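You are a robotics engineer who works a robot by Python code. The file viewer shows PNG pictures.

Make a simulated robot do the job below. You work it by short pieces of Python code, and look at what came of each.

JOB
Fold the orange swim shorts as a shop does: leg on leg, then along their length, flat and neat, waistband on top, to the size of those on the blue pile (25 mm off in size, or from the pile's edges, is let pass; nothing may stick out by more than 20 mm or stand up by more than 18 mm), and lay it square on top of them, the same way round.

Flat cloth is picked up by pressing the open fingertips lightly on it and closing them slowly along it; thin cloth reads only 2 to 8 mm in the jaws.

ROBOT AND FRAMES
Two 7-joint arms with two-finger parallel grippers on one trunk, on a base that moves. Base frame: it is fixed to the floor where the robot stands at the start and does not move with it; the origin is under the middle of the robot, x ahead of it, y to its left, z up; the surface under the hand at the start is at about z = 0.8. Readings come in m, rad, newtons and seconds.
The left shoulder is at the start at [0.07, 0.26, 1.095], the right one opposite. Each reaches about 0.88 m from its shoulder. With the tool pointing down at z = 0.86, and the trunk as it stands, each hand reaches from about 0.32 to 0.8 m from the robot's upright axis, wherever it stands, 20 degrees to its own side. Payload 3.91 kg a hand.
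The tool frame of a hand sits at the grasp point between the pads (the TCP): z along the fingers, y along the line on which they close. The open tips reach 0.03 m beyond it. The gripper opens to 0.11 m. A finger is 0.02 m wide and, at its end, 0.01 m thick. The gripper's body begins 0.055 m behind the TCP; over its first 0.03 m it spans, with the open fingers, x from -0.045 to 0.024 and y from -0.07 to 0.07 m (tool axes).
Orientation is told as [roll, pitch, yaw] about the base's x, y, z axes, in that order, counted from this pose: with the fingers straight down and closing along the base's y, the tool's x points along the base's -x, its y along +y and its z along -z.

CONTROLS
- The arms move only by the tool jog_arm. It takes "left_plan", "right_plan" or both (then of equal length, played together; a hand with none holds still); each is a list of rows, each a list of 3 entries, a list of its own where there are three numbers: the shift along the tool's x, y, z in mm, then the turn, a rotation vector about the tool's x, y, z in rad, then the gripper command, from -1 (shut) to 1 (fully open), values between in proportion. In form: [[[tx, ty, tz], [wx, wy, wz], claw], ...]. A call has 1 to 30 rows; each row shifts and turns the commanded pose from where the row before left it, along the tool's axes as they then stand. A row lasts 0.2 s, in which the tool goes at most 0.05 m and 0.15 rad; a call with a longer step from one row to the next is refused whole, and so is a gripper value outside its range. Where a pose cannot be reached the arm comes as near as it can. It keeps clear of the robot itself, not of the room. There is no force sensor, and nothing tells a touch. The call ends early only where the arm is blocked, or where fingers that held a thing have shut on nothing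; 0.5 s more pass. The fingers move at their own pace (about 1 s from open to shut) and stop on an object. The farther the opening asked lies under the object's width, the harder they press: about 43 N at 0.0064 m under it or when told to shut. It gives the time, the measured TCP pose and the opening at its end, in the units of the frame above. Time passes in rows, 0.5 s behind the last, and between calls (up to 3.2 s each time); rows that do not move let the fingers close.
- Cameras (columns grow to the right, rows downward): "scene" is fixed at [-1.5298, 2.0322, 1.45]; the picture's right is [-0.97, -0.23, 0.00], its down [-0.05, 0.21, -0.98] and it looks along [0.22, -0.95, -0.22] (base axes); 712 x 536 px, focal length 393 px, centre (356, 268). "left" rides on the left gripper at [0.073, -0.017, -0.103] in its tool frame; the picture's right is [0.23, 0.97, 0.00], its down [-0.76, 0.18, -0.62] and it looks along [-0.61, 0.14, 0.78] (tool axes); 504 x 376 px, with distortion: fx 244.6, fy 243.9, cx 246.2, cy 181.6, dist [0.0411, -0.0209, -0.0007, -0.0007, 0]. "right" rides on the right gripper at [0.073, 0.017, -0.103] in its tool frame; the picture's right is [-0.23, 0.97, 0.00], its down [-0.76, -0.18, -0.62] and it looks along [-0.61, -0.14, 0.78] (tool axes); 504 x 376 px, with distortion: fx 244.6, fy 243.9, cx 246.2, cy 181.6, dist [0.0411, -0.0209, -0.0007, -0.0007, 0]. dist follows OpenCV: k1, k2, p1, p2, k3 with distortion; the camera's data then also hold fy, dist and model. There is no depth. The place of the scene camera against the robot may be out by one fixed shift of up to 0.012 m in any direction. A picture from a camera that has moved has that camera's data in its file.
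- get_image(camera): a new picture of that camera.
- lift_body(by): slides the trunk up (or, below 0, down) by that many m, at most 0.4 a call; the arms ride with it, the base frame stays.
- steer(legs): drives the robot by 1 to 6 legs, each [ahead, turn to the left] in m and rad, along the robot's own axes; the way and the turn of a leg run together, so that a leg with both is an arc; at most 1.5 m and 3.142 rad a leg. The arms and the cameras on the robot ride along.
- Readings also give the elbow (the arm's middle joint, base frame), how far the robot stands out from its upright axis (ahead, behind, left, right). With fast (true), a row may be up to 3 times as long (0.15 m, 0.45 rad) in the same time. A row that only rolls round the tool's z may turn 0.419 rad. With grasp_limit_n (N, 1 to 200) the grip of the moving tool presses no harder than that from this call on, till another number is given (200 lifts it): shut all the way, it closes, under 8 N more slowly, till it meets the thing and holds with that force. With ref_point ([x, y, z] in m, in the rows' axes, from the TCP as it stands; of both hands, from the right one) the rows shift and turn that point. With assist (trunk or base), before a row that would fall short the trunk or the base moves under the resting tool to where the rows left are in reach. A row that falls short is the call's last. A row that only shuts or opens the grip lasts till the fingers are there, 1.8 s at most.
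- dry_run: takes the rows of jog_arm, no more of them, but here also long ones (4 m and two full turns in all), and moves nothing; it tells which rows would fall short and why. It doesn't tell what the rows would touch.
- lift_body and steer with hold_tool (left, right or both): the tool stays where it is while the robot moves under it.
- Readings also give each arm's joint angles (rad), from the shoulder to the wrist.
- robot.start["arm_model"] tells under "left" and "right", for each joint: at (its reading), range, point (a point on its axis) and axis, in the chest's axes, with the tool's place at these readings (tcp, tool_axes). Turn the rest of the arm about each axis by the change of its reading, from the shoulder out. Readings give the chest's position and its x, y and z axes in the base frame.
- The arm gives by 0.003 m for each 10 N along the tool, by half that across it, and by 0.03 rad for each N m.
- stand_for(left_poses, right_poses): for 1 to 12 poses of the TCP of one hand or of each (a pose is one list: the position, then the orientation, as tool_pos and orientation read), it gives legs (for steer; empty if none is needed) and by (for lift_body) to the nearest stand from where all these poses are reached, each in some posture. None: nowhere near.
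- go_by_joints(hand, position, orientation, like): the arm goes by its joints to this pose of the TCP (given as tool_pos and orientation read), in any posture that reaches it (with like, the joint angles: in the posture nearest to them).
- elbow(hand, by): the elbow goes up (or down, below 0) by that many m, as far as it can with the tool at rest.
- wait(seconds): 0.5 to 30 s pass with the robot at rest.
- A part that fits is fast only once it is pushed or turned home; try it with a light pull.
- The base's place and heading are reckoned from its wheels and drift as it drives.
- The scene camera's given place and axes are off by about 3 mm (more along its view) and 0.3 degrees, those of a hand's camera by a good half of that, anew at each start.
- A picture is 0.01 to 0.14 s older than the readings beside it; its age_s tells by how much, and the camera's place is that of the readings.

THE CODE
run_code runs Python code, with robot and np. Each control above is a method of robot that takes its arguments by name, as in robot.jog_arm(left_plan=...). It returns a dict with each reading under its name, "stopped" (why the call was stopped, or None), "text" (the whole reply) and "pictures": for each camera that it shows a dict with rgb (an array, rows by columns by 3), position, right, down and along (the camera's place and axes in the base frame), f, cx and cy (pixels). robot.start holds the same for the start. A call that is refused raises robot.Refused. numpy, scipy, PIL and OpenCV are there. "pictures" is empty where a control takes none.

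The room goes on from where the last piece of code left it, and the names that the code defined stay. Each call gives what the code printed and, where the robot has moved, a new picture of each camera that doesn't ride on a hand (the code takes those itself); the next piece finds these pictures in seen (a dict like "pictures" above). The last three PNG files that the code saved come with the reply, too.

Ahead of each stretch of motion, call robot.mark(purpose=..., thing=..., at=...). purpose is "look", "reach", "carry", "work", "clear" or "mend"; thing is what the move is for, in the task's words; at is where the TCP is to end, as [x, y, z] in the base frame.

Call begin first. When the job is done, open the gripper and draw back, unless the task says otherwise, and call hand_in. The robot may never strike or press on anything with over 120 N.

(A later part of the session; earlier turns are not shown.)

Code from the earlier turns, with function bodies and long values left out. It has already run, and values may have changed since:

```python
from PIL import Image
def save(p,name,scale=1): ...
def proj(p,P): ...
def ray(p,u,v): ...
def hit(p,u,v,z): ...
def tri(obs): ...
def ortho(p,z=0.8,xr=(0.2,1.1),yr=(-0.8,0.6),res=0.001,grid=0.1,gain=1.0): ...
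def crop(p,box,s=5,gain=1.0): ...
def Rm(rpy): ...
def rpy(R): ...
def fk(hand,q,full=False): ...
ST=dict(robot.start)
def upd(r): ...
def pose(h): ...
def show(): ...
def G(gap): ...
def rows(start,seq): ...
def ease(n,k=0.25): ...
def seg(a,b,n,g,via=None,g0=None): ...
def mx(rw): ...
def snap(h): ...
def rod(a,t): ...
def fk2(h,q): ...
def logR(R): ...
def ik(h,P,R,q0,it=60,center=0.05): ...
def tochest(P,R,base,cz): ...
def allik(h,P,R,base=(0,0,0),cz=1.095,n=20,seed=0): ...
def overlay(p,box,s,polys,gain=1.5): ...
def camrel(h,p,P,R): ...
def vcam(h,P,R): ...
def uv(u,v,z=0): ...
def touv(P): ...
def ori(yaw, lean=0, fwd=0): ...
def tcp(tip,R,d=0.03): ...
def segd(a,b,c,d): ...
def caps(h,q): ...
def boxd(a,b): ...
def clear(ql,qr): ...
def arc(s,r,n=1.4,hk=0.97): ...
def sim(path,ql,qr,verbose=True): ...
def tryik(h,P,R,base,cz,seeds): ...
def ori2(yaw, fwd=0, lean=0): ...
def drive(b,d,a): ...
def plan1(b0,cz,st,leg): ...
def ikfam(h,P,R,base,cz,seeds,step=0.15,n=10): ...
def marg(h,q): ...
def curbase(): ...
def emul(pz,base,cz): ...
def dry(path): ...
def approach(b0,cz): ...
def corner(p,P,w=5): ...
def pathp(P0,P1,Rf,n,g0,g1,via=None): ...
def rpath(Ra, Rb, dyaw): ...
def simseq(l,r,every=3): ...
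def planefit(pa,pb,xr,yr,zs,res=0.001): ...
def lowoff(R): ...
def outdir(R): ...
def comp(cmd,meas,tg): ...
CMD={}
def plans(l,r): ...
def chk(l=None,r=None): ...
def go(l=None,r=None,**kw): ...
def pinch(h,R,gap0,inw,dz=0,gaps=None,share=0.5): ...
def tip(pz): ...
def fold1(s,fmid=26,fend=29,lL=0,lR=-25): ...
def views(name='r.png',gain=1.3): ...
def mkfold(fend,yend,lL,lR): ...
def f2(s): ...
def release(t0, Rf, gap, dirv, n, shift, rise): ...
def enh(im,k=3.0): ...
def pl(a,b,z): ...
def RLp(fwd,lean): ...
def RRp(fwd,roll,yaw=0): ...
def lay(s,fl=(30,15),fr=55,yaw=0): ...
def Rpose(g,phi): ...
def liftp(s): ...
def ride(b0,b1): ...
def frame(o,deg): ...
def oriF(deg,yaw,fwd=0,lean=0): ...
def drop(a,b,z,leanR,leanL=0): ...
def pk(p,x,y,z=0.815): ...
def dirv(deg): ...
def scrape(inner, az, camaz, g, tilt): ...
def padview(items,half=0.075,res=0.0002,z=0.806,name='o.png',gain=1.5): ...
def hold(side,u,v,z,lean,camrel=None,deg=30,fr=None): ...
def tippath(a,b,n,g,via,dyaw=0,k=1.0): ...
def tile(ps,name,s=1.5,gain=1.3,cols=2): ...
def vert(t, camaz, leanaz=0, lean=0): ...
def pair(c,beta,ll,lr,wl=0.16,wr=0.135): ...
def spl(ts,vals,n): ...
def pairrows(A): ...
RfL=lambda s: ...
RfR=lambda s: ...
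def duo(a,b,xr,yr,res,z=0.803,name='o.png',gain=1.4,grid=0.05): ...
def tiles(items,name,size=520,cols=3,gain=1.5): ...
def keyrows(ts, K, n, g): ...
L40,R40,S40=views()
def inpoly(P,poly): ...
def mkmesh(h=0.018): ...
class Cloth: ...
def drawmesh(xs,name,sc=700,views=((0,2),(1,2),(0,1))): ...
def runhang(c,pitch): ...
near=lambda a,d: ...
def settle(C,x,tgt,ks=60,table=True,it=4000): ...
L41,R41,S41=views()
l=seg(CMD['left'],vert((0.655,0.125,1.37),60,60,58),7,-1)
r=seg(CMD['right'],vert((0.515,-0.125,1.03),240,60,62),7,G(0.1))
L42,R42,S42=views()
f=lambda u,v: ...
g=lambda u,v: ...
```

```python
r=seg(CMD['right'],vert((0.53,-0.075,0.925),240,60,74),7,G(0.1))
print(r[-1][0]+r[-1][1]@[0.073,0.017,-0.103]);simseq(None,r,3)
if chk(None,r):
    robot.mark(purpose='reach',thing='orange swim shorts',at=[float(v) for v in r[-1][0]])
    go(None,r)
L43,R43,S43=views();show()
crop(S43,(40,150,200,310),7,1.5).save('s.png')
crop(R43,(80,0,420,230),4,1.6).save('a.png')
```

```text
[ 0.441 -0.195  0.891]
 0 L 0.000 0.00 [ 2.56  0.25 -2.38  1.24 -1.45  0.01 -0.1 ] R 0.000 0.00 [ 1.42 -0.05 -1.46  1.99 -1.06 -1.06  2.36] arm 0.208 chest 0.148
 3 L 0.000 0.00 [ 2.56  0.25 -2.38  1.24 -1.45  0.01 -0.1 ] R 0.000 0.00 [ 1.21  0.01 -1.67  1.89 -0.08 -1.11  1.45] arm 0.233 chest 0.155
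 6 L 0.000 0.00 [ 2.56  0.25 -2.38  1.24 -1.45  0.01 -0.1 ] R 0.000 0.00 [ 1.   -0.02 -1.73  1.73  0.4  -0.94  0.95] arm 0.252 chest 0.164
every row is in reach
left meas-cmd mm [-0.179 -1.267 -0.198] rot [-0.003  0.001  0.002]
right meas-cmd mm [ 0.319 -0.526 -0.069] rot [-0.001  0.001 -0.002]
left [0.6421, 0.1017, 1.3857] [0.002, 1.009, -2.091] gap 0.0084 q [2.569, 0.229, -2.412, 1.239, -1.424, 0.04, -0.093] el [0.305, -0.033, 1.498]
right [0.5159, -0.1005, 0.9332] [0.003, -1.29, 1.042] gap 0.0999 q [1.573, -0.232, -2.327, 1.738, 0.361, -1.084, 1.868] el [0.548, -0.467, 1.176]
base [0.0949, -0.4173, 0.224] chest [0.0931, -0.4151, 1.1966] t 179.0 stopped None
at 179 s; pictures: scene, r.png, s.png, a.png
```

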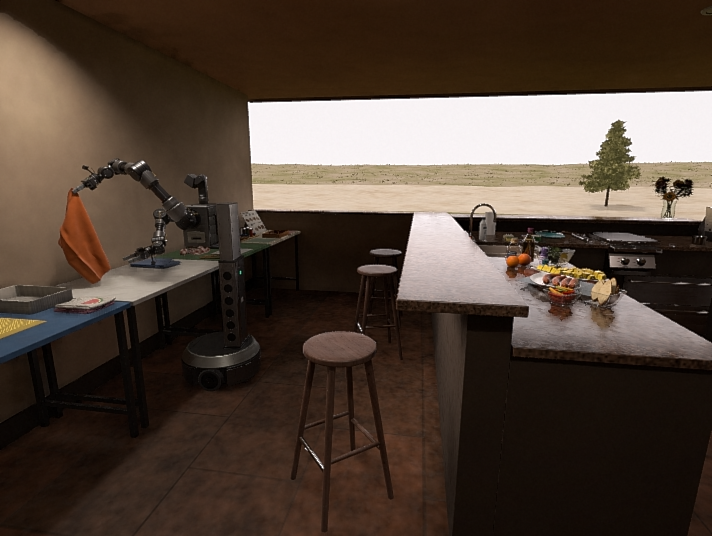

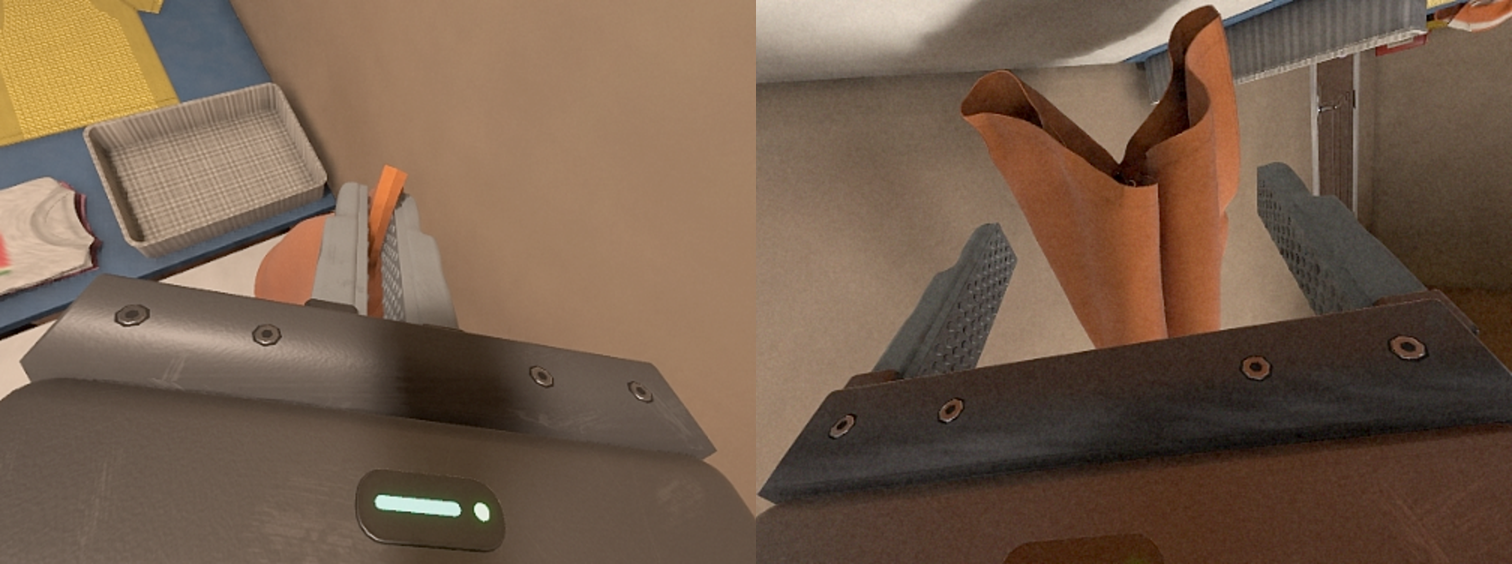

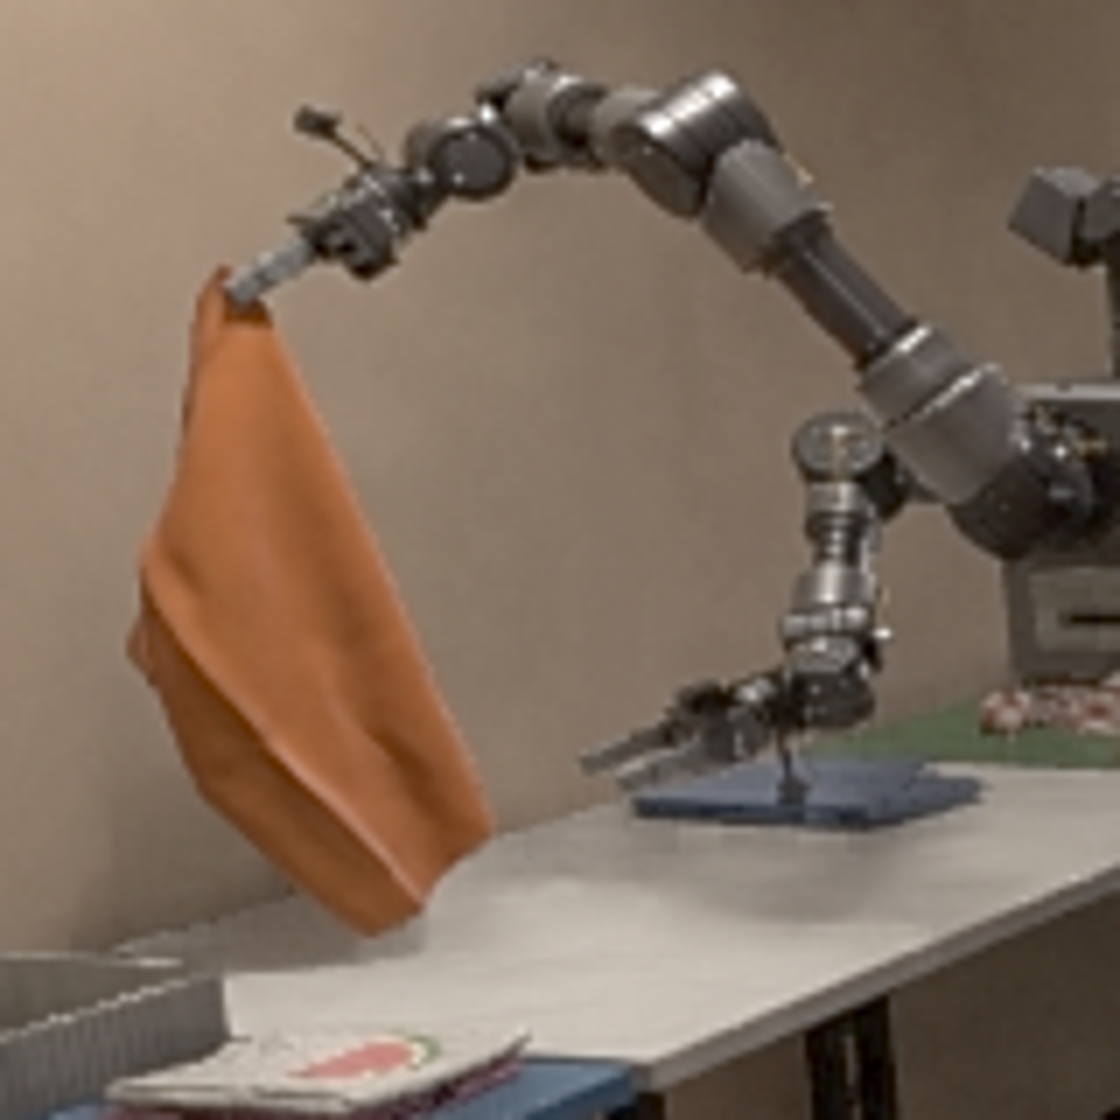

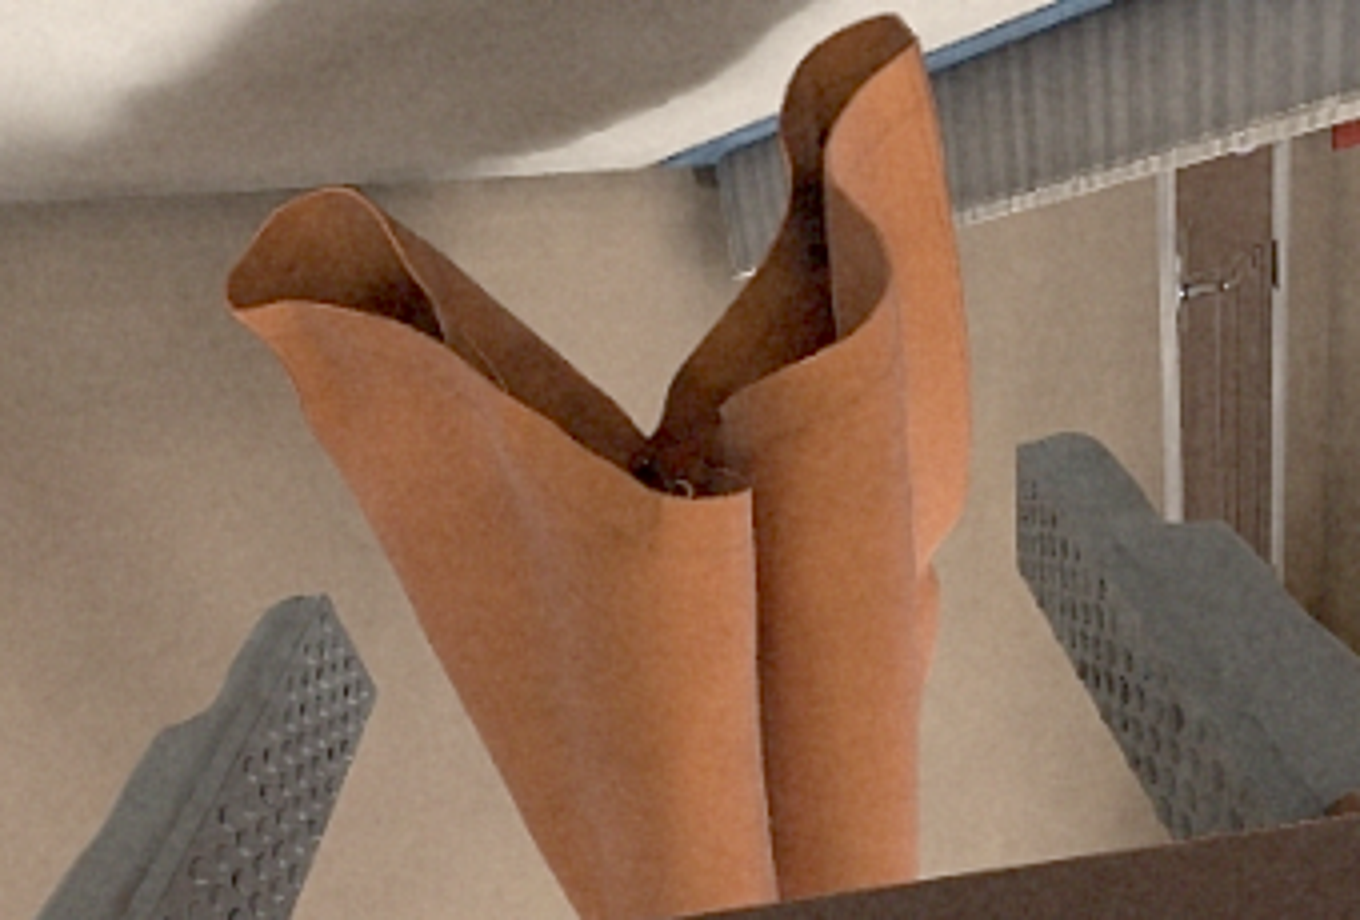

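```python
ps=[snap('right') for i in range(4)]
avg=dict(R43);avg['rgb']=np.mean([p['rgb'].astype(float) for p in ps],0)
def zoom(p,box,s,gain):
    a=np.array(p['rgb'],float)[box[1]:box[3],box[0]:box[2]];a=np.clip(255*(a/255.)**(1/gain),0,255).astype(np.uint8)
    return Image.fromarray(a).resize(((box[2]-box[0])*s,(box[3]-box[1])*s),Image.LANCZOS)
zoom(avg,(220,65,315,150),14,2.6).save('a.png')
zoom(avg,(125,0,335,160),7,2.2).save('b.png')
print(ST['time_s'])
print('T corner',tri([(R42,*f(725,212)),(R43,*f(750,488))]))
print('Tout',tri([(R42,*f(292,135)),(R43,*f(227,292))]))
print('B hem lobe',tri([(R42,*f(850,15)),(R43,*f(890,270))]),tri([(S43,*g(495,832)),(R43,*f(870,330))]))
print('B inner',tri([(R42,*f(714,160)),(R43,*f(722,405))]))
```

```text
179.0
T corner (array([0.578, 0.026, 0.934]), [np.float64(0.002714467064635203), np.float64(0.0027144670646353057)])
Tout (array([0.743, 0.012, 0.852]), [np.float64(0.0026951320372492044), np.float64(0.002695132037249054)])
B hem lobe (array([0.542, 0.05 , 0.892]), [np.float64(0.0017973989317052511), np.float64(0.001797398931705171)]) (array([0.54 , 0.037, 0.898]), [np.float64(0.005589460809177696), np.float64(0.005589460809177719)])
B inner (array([0.588, 0.04 , 0.914]), [np.float64(0.0011676915649991753), np.float64(0.0011676915649991952)])
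at 179 s; pictures: a.png, b.png
```

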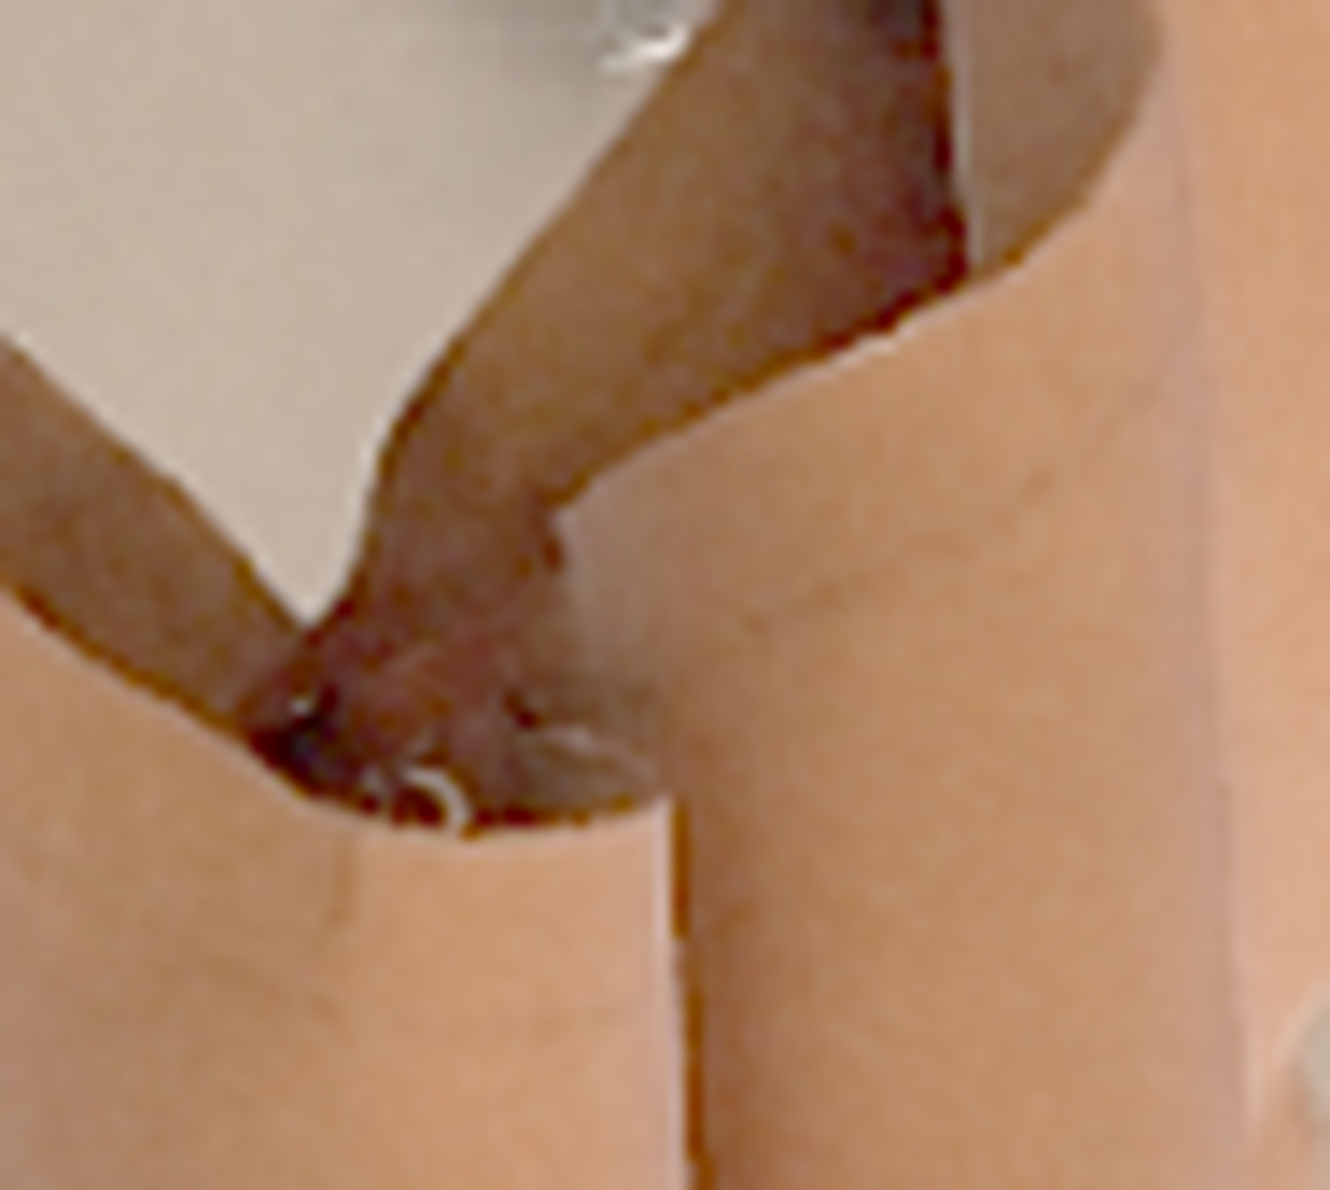

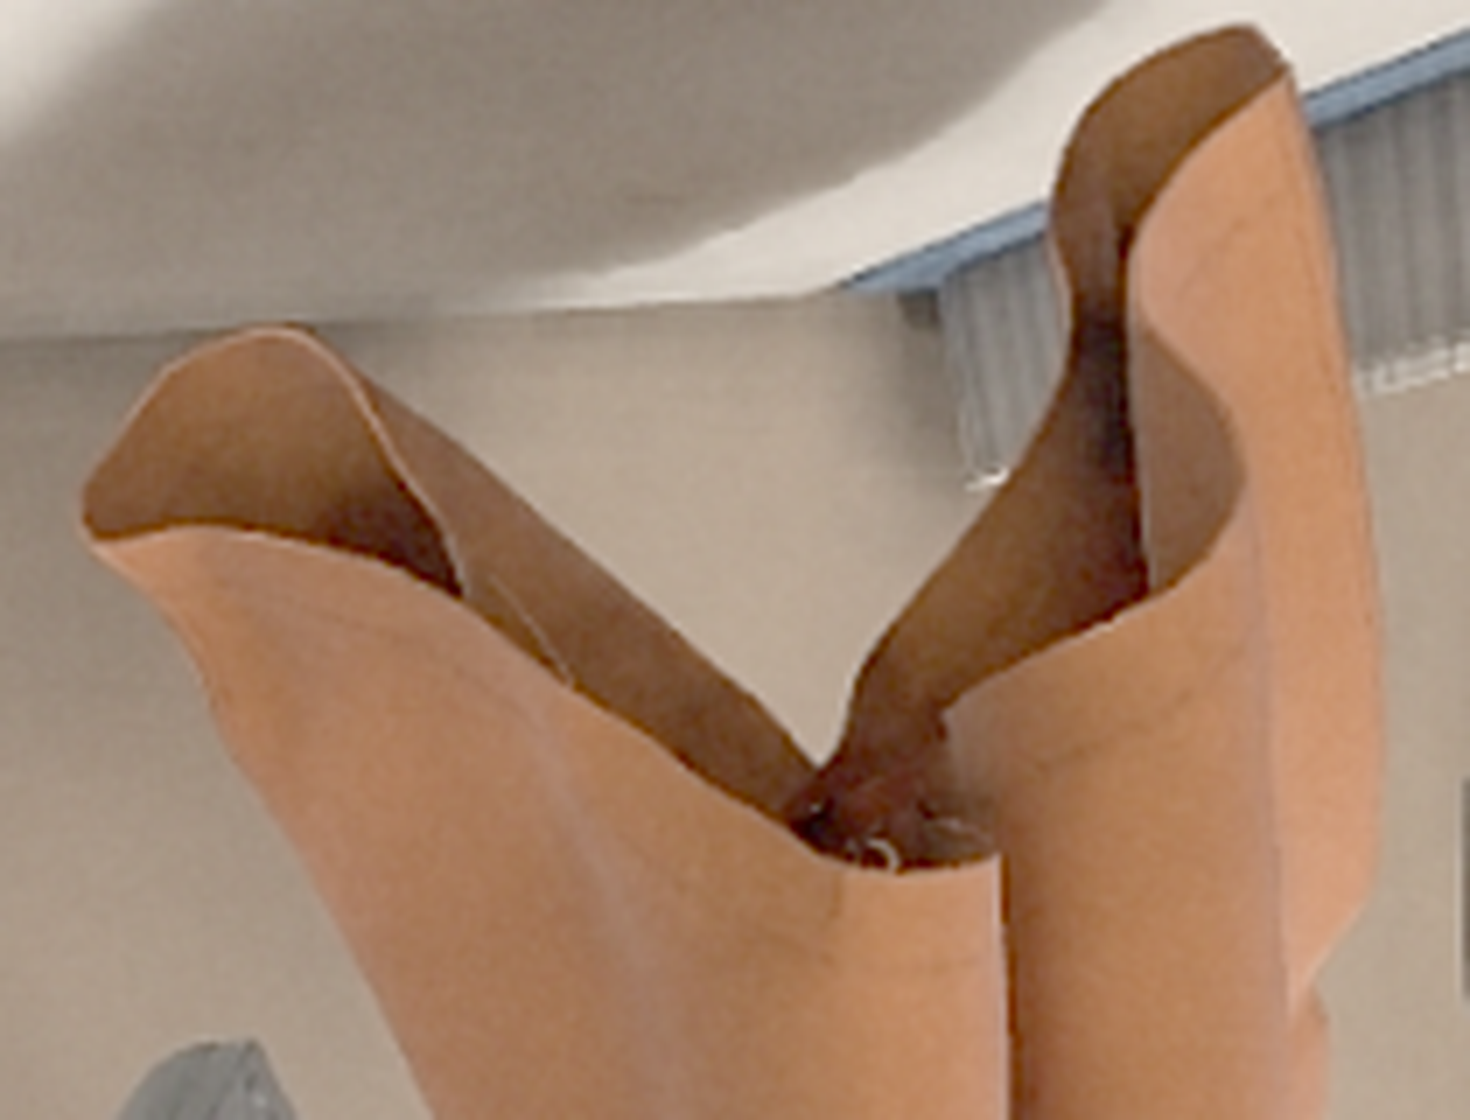

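```python
h=lambda u,v:(125+u/7,v/7)
print('B outer seam',tri([(S43,*g(425,910)),(R43,*h(1288,70))]))
print('B lowest',tri([(S43,*g(372,936)),(R43,*h(1130,70))]))
tl=tip(pose('left'))
def onsphere(p,u,v,dist):
    d=ray(p,u,v);o=p['position']-tl;b_=o@d;disc=b_*b_-(o@o-dist*dist)
    return None if disc<0 else (p['position']+d*(-b_-np.sqrt(disc)))
for nm,X in (('Tcorner',[0.578,0.026,0.934]),('Binner',[0.588,0.04,0.914]),('Blobe',[0.542,0.05,0.892]),('Tout',[0.743,0.012,0.852])):
    print(nm,np.linalg.norm(np.array(X)-tl))
for a in (0.036,0.06,0.08,0.1,0.15,0.2,0.25,0.324):
    d=0.475-(a-0.036)/0.288*0.035;print(a,round(np.hypot(d-0.028,a-0.02),3),end='; ')
print()
for nm,(u,v),ds in (('V notch',(822,765),(0.19,0.47)),('ring',(875,850),(0.45,0.46)),('T back end',(930,820),(0.45,0.46)),('B junction',(800,810),(0.45,0.46))):
    print(nm,[None if onsphere(R43,*h(u,v),dd) is None else onsphere(R43,*h(u,v),dd).round(3) for dd in ds])
```

```text
B outer seam (array([0.55 , 0.112, 0.838]), [np.float64(0.0001939785020342656), np.float64(0.00019397850203418227)])
B lowest (array([0.585, 0.137, 0.822]), [np.float64(0.0034179958061564507), np.float64(0.003417995806156572)])
Tcorner 0.45308962085637444
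Binner 0.4681280847666084
Blobe 0.4963512120010441
Tout 0.5369301726554001
0.036 0.447; 0.06 0.446; 0.08 0.446; 0.1 0.446; 0.15 0.452; 0.2 0.463; 0.25 0.48; 0.324 0.512; 
V notch [None, array([0.595, 0.016, 0.916])]
ring [array([0.6  , 0.033, 0.932]), array([0.586, 0.012, 0.929])]
T back end [array([0.596, 0.044, 0.931]), array([0.582, 0.022, 0.927])]
B junction [array([0.625, 0.049, 0.927]), array([0.606, 0.024, 0.923])]
at 179 s; pictures: none, as the robot has not moved
```

```python
b=curbase();ql,qr=ST['left_joint angles'],ST['right_joint angles']
def H(t,az,pitch,side):  # fingers toward az, pitched; left: camera on top, right: camera below
    return vert(t,az if side=='L' else az+180,az,pitch)
P=[('a',H((0.64,0.07,1.37),35,56,'L'),H((0.50,-0.19,1.0),68,76,'R')),
   ('b',H((0.59,-0.03,1.37),-10,55,'L'),H((0.52,-0.30,1.1),85,80,'R')),
   ('c',H((0.55,-0.11,1.37),-50,55,'L'),H((0.55,-0.33,1.2),100,85,'R')),
   ('d',H((0.53,-0.14,1.37),-75,58,'L'),H((0.565,-0.30,1.25),105,88,'R')),
   ('gather',H((0.53,-0.14,1.37),-75,58,'L'),H((0.526,-0.125,1.29),105,90,'R')),
   ('slide',H((0.53,-0.14,1.37),-75,58,'L'),H((0.532,-0.148,1.21),105,80,'R'))]
w,ql2,qr2=sim([(n,b,1.197,l_,r_) for n,l_,r_ in P],ql,qr)
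print(dry([(n,b,1.197,l_,r_) for n,l_,r_ in P]))
for hd,cz in((-37,1.3),(-25,1.3)):
    b2=(b[0],b[1],np.radians(hd));print(hd,cz)
    Q=[('hang',vert((0.77,-0.68,1.33),-86,-86,55),vert((0.635,-0.69,1.31),184,0,0)),
       ('drag',vert((0.765,-0.50,1.2),-86,-86,55),vert((0.63,-0.51,1.19),184,0,0)),
       ('turn',vert((0.755,-0.36,1.09),-86,-86,50),vert((0.62,-0.37,1.09),184,0,0)),
       ('back',vert((0.765,-0.5,0.97),-86,-86,30),vert((0.63,-0.51,0.97),184,94,15)),
       ('end',vert((0.775,-0.61,0.85),-86,-86,3),vert((0.64,-0.62,0.85),184,94,35))]
    sim([(n,b2,cz,l_,r_) for n,l_,r_ in Q],ql2,np.array([2.3,0.4,-1.9,1.6,-1.2,0.5,2.3]))
```

```text
a L 0.000 0.00 [ 2.63  0.52 -2.09  1.58 -1.38 -0.06 -0.29] R 0.000 0.00 [ 1.27  0.26 -1.91  2.23  0.47 -1.    1.05] arm 0.251 chest 0.128
b L 0.000 0.00 [ 2.52  0.86 -1.66  1.83 -1.24  0.19 -0.82] R 0.000 0.00 [ 1.47  0.75 -1.66  2.38 -0.07 -0.39  1.47] arm 0.252 chest 0.180
c L 0.000 0.00 [ 2.35  0.91 -1.49  1.74 -1.07  0.65 -1.29] R 0.000 0.00 [ 1.55  0.85 -1.43  2.16 -0.19  0.22  1.61] arm 0.244 chest 0.228
d L 0.000 0.00 [ 2.27  0.86 -1.51  1.59 -0.97  1.   -1.59] R 0.000 0.00 [ 1.55  0.72 -1.29  1.99 -0.25  0.36  1.65] arm 0.171 chest 0.258
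gather L 0.000 0.00 [ 2.27  0.86 -1.51  1.59 -0.96  1.   -1.59] R 0.000 0.00 [ 1.59  0.25 -1.25  1.75 -0.31  0.12  1.65] arm 0.035 chest 0.259
slide L 0.000 0.00 [ 2.27  0.86 -1.51  1.6  -0.96  1.   -1.59] R 0.000 0.00 [ 1.54  0.31 -1.27  1.8  -0.46  0.13  1.58] arm 0.116 chest 0.260
every row is in reach
-37 1.3
hang L 0.000 0.00 [ 1.97  0.75 -1.55  1.47 -0.9   0.29 -1.45] R 0.028 0.10 [ 2.41 -0.38 -2.55  0.91 -0.38  1.34  2.73] arm 0.065 chest 0.174
drag L 0.000 0.00 [ 1.68  1.27 -1.45  1.88 -0.81  0.27 -1.63] R 0.107 0.10 [ 2.3  -0.38 -2.01  1.29 -0.93  0.91  2.7 ] arm 0.140 chest 0.172
turn L 0.000 0.00 [ 1.38  1.57 -1.44  1.91 -0.72  0.37 -1.93] R 0.170 0.20 [ 2.07 -0.38 -1.85  1.47 -0.93  0.58  2.87] arm 0.183 chest 0.152
back L 0.000 0.00 [ 1.36  1.03 -1.51  1.69 -0.95 -0.   -1.81] R 0.090 0.12 [ 1.67 -0.38 -2.01  1.08 -1.01  0.6   2.42] arm 0.113 chest 0.212
end L 0.000 0.00 [ 1.39  0.27 -1.86  0.74 -1.16  0.14 -1.89] R 0.022 0.05 [ 1.33 -0.38 -2.55  0.46 -0.19  1.06  2.58] arm 0.049 chest 0.200
-25 1.3
hang L 0.000 0.00 [ 1.94  0.41 -1.58  1.19 -0.82  0.41 -1.53] R 0.012 0.03 [ 2.34 -0.34 -2.55  0.79 -1.21  1.36  2.08] arm 0.037 chest 0.183
drag L 0.000 0.00 [ 1.68  0.92 -1.49  1.68 -0.78  0.3  -1.68] R 0.033 0.03 [ 2.26 -0.38 -2.14  1.16 -0.98  0.94  2.71] arm 0.065 chest 0.175
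turn L 0.000 0.00 [ 1.47  1.21 -1.48  1.76 -0.78  0.36 -1.95] R 0.099 0.12 [ 2.   -0.38 -1.88  1.34 -1.06  0.54  2.87] arm 0.131 chest 0.188
back L 0.000 0.00 [ 1.45  0.68 -1.62  1.45 -0.93  0.08 -1.86] R 0.000 0.00 [ 1.58 -0.3  -1.82  0.9  -1.19  0.36  2.34] arm 0.030 chest 0.224
end L 0.012 0.03 [ 1.37 -0.21 -2.55  0.29 -0.85  0.8  -1.69] R 0.000 0.00 [ 1.32 -0.17 -2.13  0.49 -0.82  0.88  2.04] arm 0.017 chest 0.225
at 179 s; pictures: scene
```

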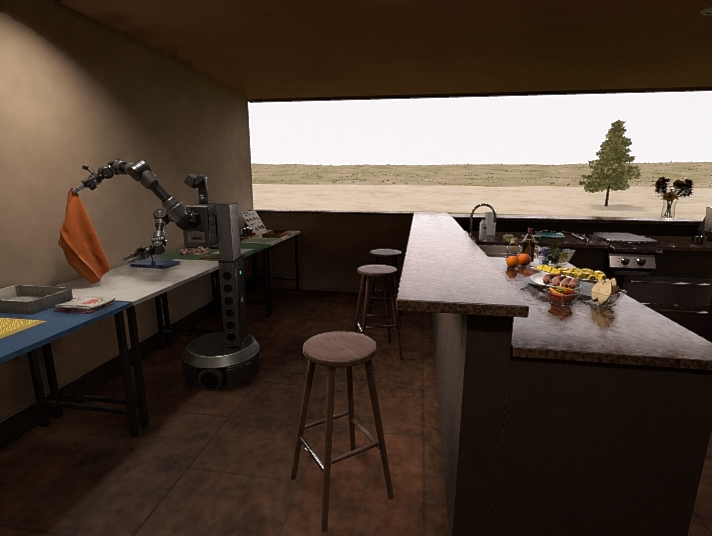

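```python
tl=tip(CMD['left']);tr=tip(CMD['right'])
ts=[0,6,12,17,22]
KL=[[*tl,60,60,58],[0.64,0.07,1.372,32,32,56],[0.59,-0.03,1.372,-15,-15,55],[0.548,-0.11,1.37,-55,-55,56],[0.53,-0.135,1.37,-75,-75,58]]
KR=[[*tr,240,60,74],[0.50,-0.2,0.995,249,69,76],[0.52,-0.31,1.1,265,85,80],[0.555,-0.345,1.19,279,99,85],[0.572,-0.33,1.235,285,105,88]]
l=keyrows(ts,KL,22,-1);r=keyrows(ts,KR,22,1.0)
print(mx(rows(CMD['left'],l)),mx(rows(CMD['right'],r)))
if chk(l,r):
    robot.mark(purpose='reach',thing='orange swim shorts',at=[float(v) for v in r[-1][0]])
    go(l,r)
L44,R44,S44=views();show()
crop(S44,(60,140,220,300),7,1.5).save('s.png')
crop(R44,(80,0,420,260),4,1.6).rotate(180).save('a.png')
```

```text
(np.float64(17.69370741252381), np.float64(0.15443108948654088)) (np.float64(27.91009824418395), np.float64(0.05808006284431862))
every row is in reach
Traceback (most recent call last):
  File "code95", line 9, in <module>
    go(l,r)
    ~~^^^^^
  File "code24", line 17, in go
    res=upd(robot.jog_arm(**plans(l,r),**kw))
            ~~~~~~~~~~~~~^^^^^^^^^^^^^^^^^^^
Refused: row 14 steps farther than a row can; nothing moved
at 179 s; pictures: scene
```

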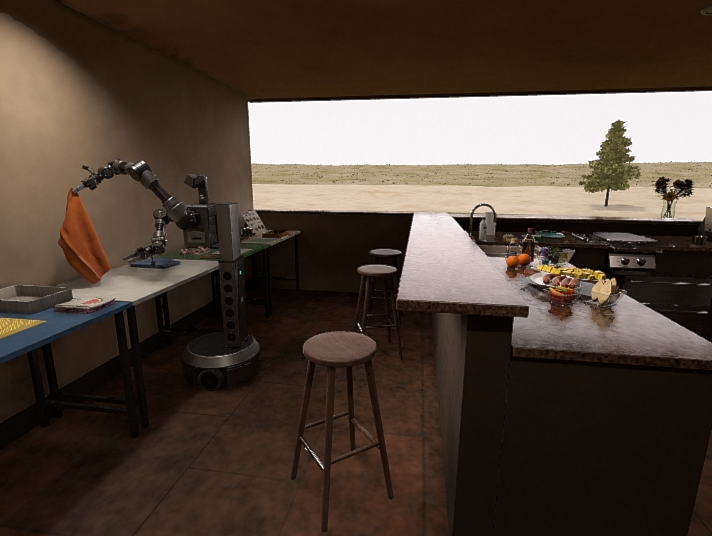

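```python
l=keyrows(ts,KL,24,-1);r=keyrows(ts,KR,24,1.0)
print(mx(rows(CMD['left'],l)),mx(rows(CMD['right'],r)))
go(l,r)
L44,R44,S44=views();show()
crop(S44,(60,140,220,300),7,1.5).save('s.png')
crop(R44,(80,0,420,260),4,1.6).rotate(180).save('a.png')
```

```text
(np.float64(16.22841609646487), np.float64(0.14092704672985948)) (np.float64(25.55796183188323), np.float64(0.05320018984928531))
left meas-cmd mm [ 0.185 -1.175 -0.698] rot [-0.002  0.002  0.004]
right meas-cmd mm [0.44  0.36  0.253] rot [-0.008  0.003 -0.001]
left [0.5236, -0.1116, 1.3852] [0.005, 1.014, 1.841] gap 0.0038 q [2.433, 0.867, -1.813, 1.632, -0.646, 1.054, -1.436] el [0.219, 0.156, 1.396]
right [0.5802, -0.3586, 1.2363] [0.108, -1.529, 1.724] gap 0.1099 q [1.972, 0.777, -2.037, 2.0, 0.318, 0.426, 1.759] el [0.538, -0.833, 1.298]
base [0.0949, -0.4173, 0.224] chest [0.0933, -0.415, 1.1975] t 184.5 stopped None
at 186 s; pictures: scene, r.png, s.png, a.png
```

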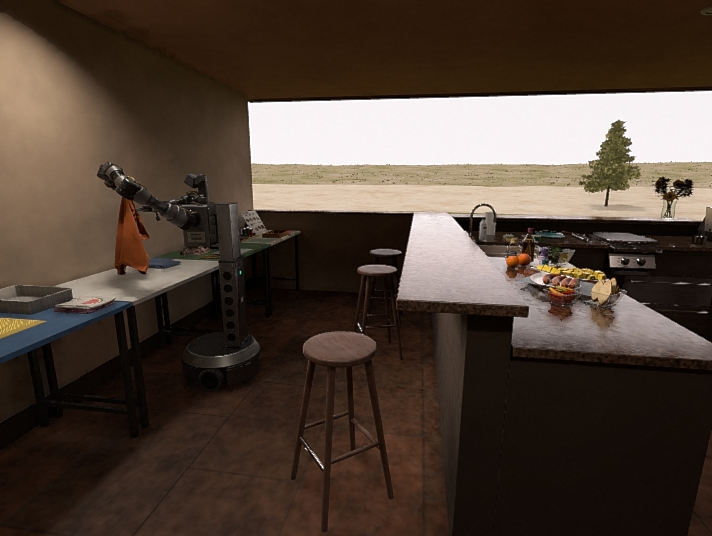

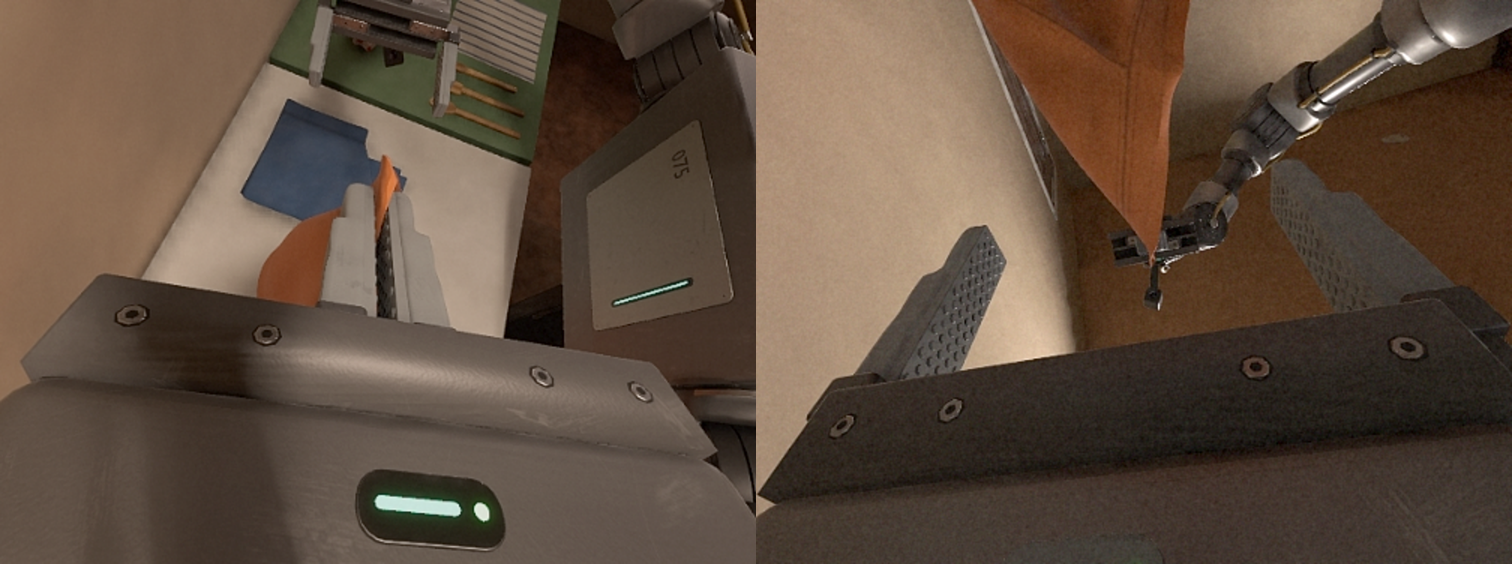

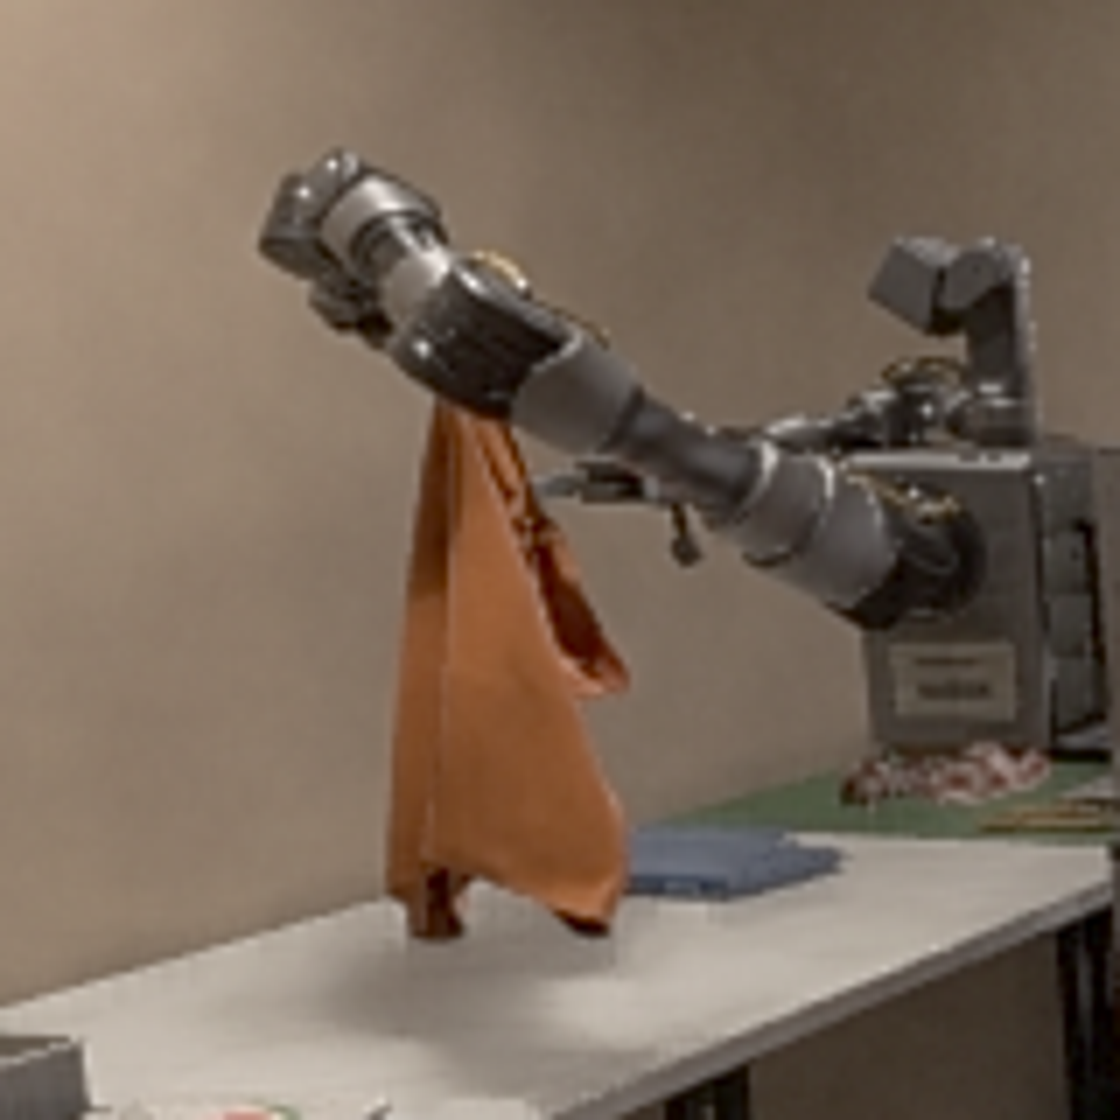

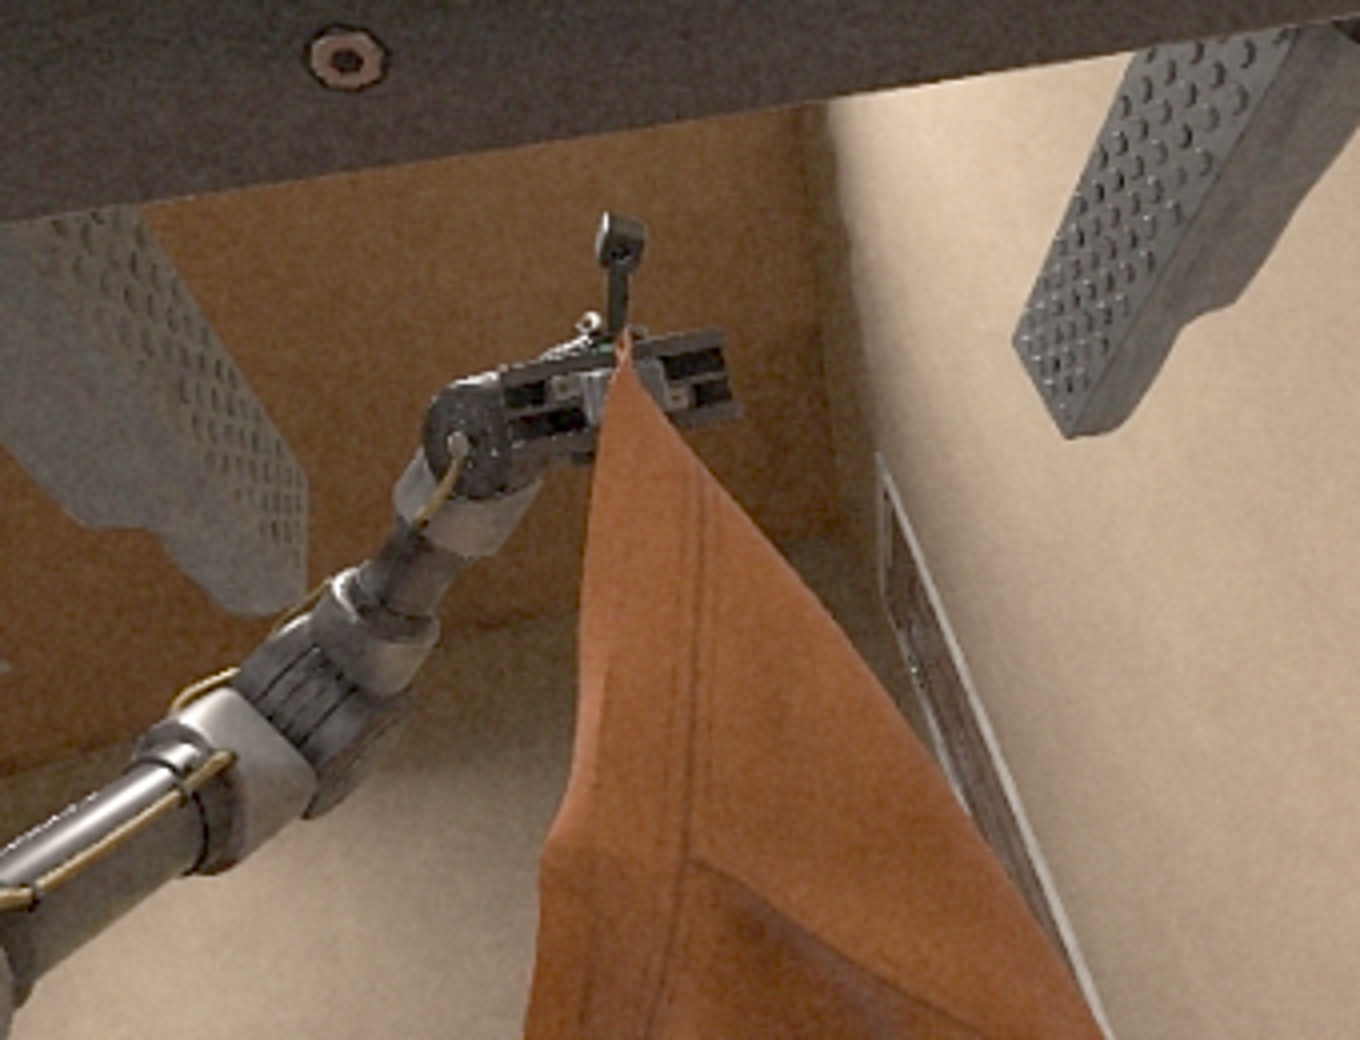

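```python
tiles([(L43,255,140,55),(L44,255,140,55)],'a.png',700,2,1.5)
zoom(S44,(108,190,156,250),20,1.7).save('b.png')
crop(R44,(120,0,330,200),6,1.6).rotate(180).save('c.png')
tl=tip(pose('left'));print(tl,R44['position'])
for nm,(u,v),ds in (('edge',(287,90),(0.1,0.12,0.14)),('kink',(289,45),(0.13,0.15,0.17)),('edge0',(289,0),(0.16,0.18,0.2))):
    d=ray(R44,u,v)
    for t in (0.22,0.25,0.28,0.31,0.34):
        X=R44['position']+t*d;print(nm,X.round(3),round(np.linalg.norm(X-tl),3),((np.array(proj(S44,X))-[108,190]+[1.7,-2])*20).round())
```

```text
[ 0.53  -0.136  1.369] [ 0.592 -0.466  1.168]
edge [ 0.521 -0.268  1.233] 0.19 [702. 413.]
edge [ 0.511 -0.241  1.242] 0.166 [663. 394.]
edge [ 0.502 -0.214  1.251] 0.145 [624. 374.]
edge [ 0.492 -0.187  1.26 ] 0.127 [584. 353.]
edge [ 0.483 -0.16   1.269] 0.114 [542. 332.]
kink [ 0.513 -0.264  1.202] 0.211 [722. 506.]
kink [ 0.502 -0.236  1.207] 0.193 [687. 500.]
kink [ 0.492 -0.208  1.212] 0.178 [650. 494.]
kink [ 0.481 -0.181  1.216] 0.167 [613. 488.]
kink [ 0.47  -0.153  1.221] 0.161 [575. 482.]
edge0 [ 0.509 -0.263  1.175] 0.233 [740. 586.]
edge0 [ 0.498 -0.235  1.176] 0.219 [707. 592.]
edge0 [ 0.486 -0.207  1.177] 0.21 [673. 599.]
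edge0 [ 0.475 -0.179  1.178] 0.204 [639. 605.]
edge0 [ 0.464 -0.151  1.179] 0.202 [603. 611.]
at 186 s; pictures: a.png, b.png, c.png
```

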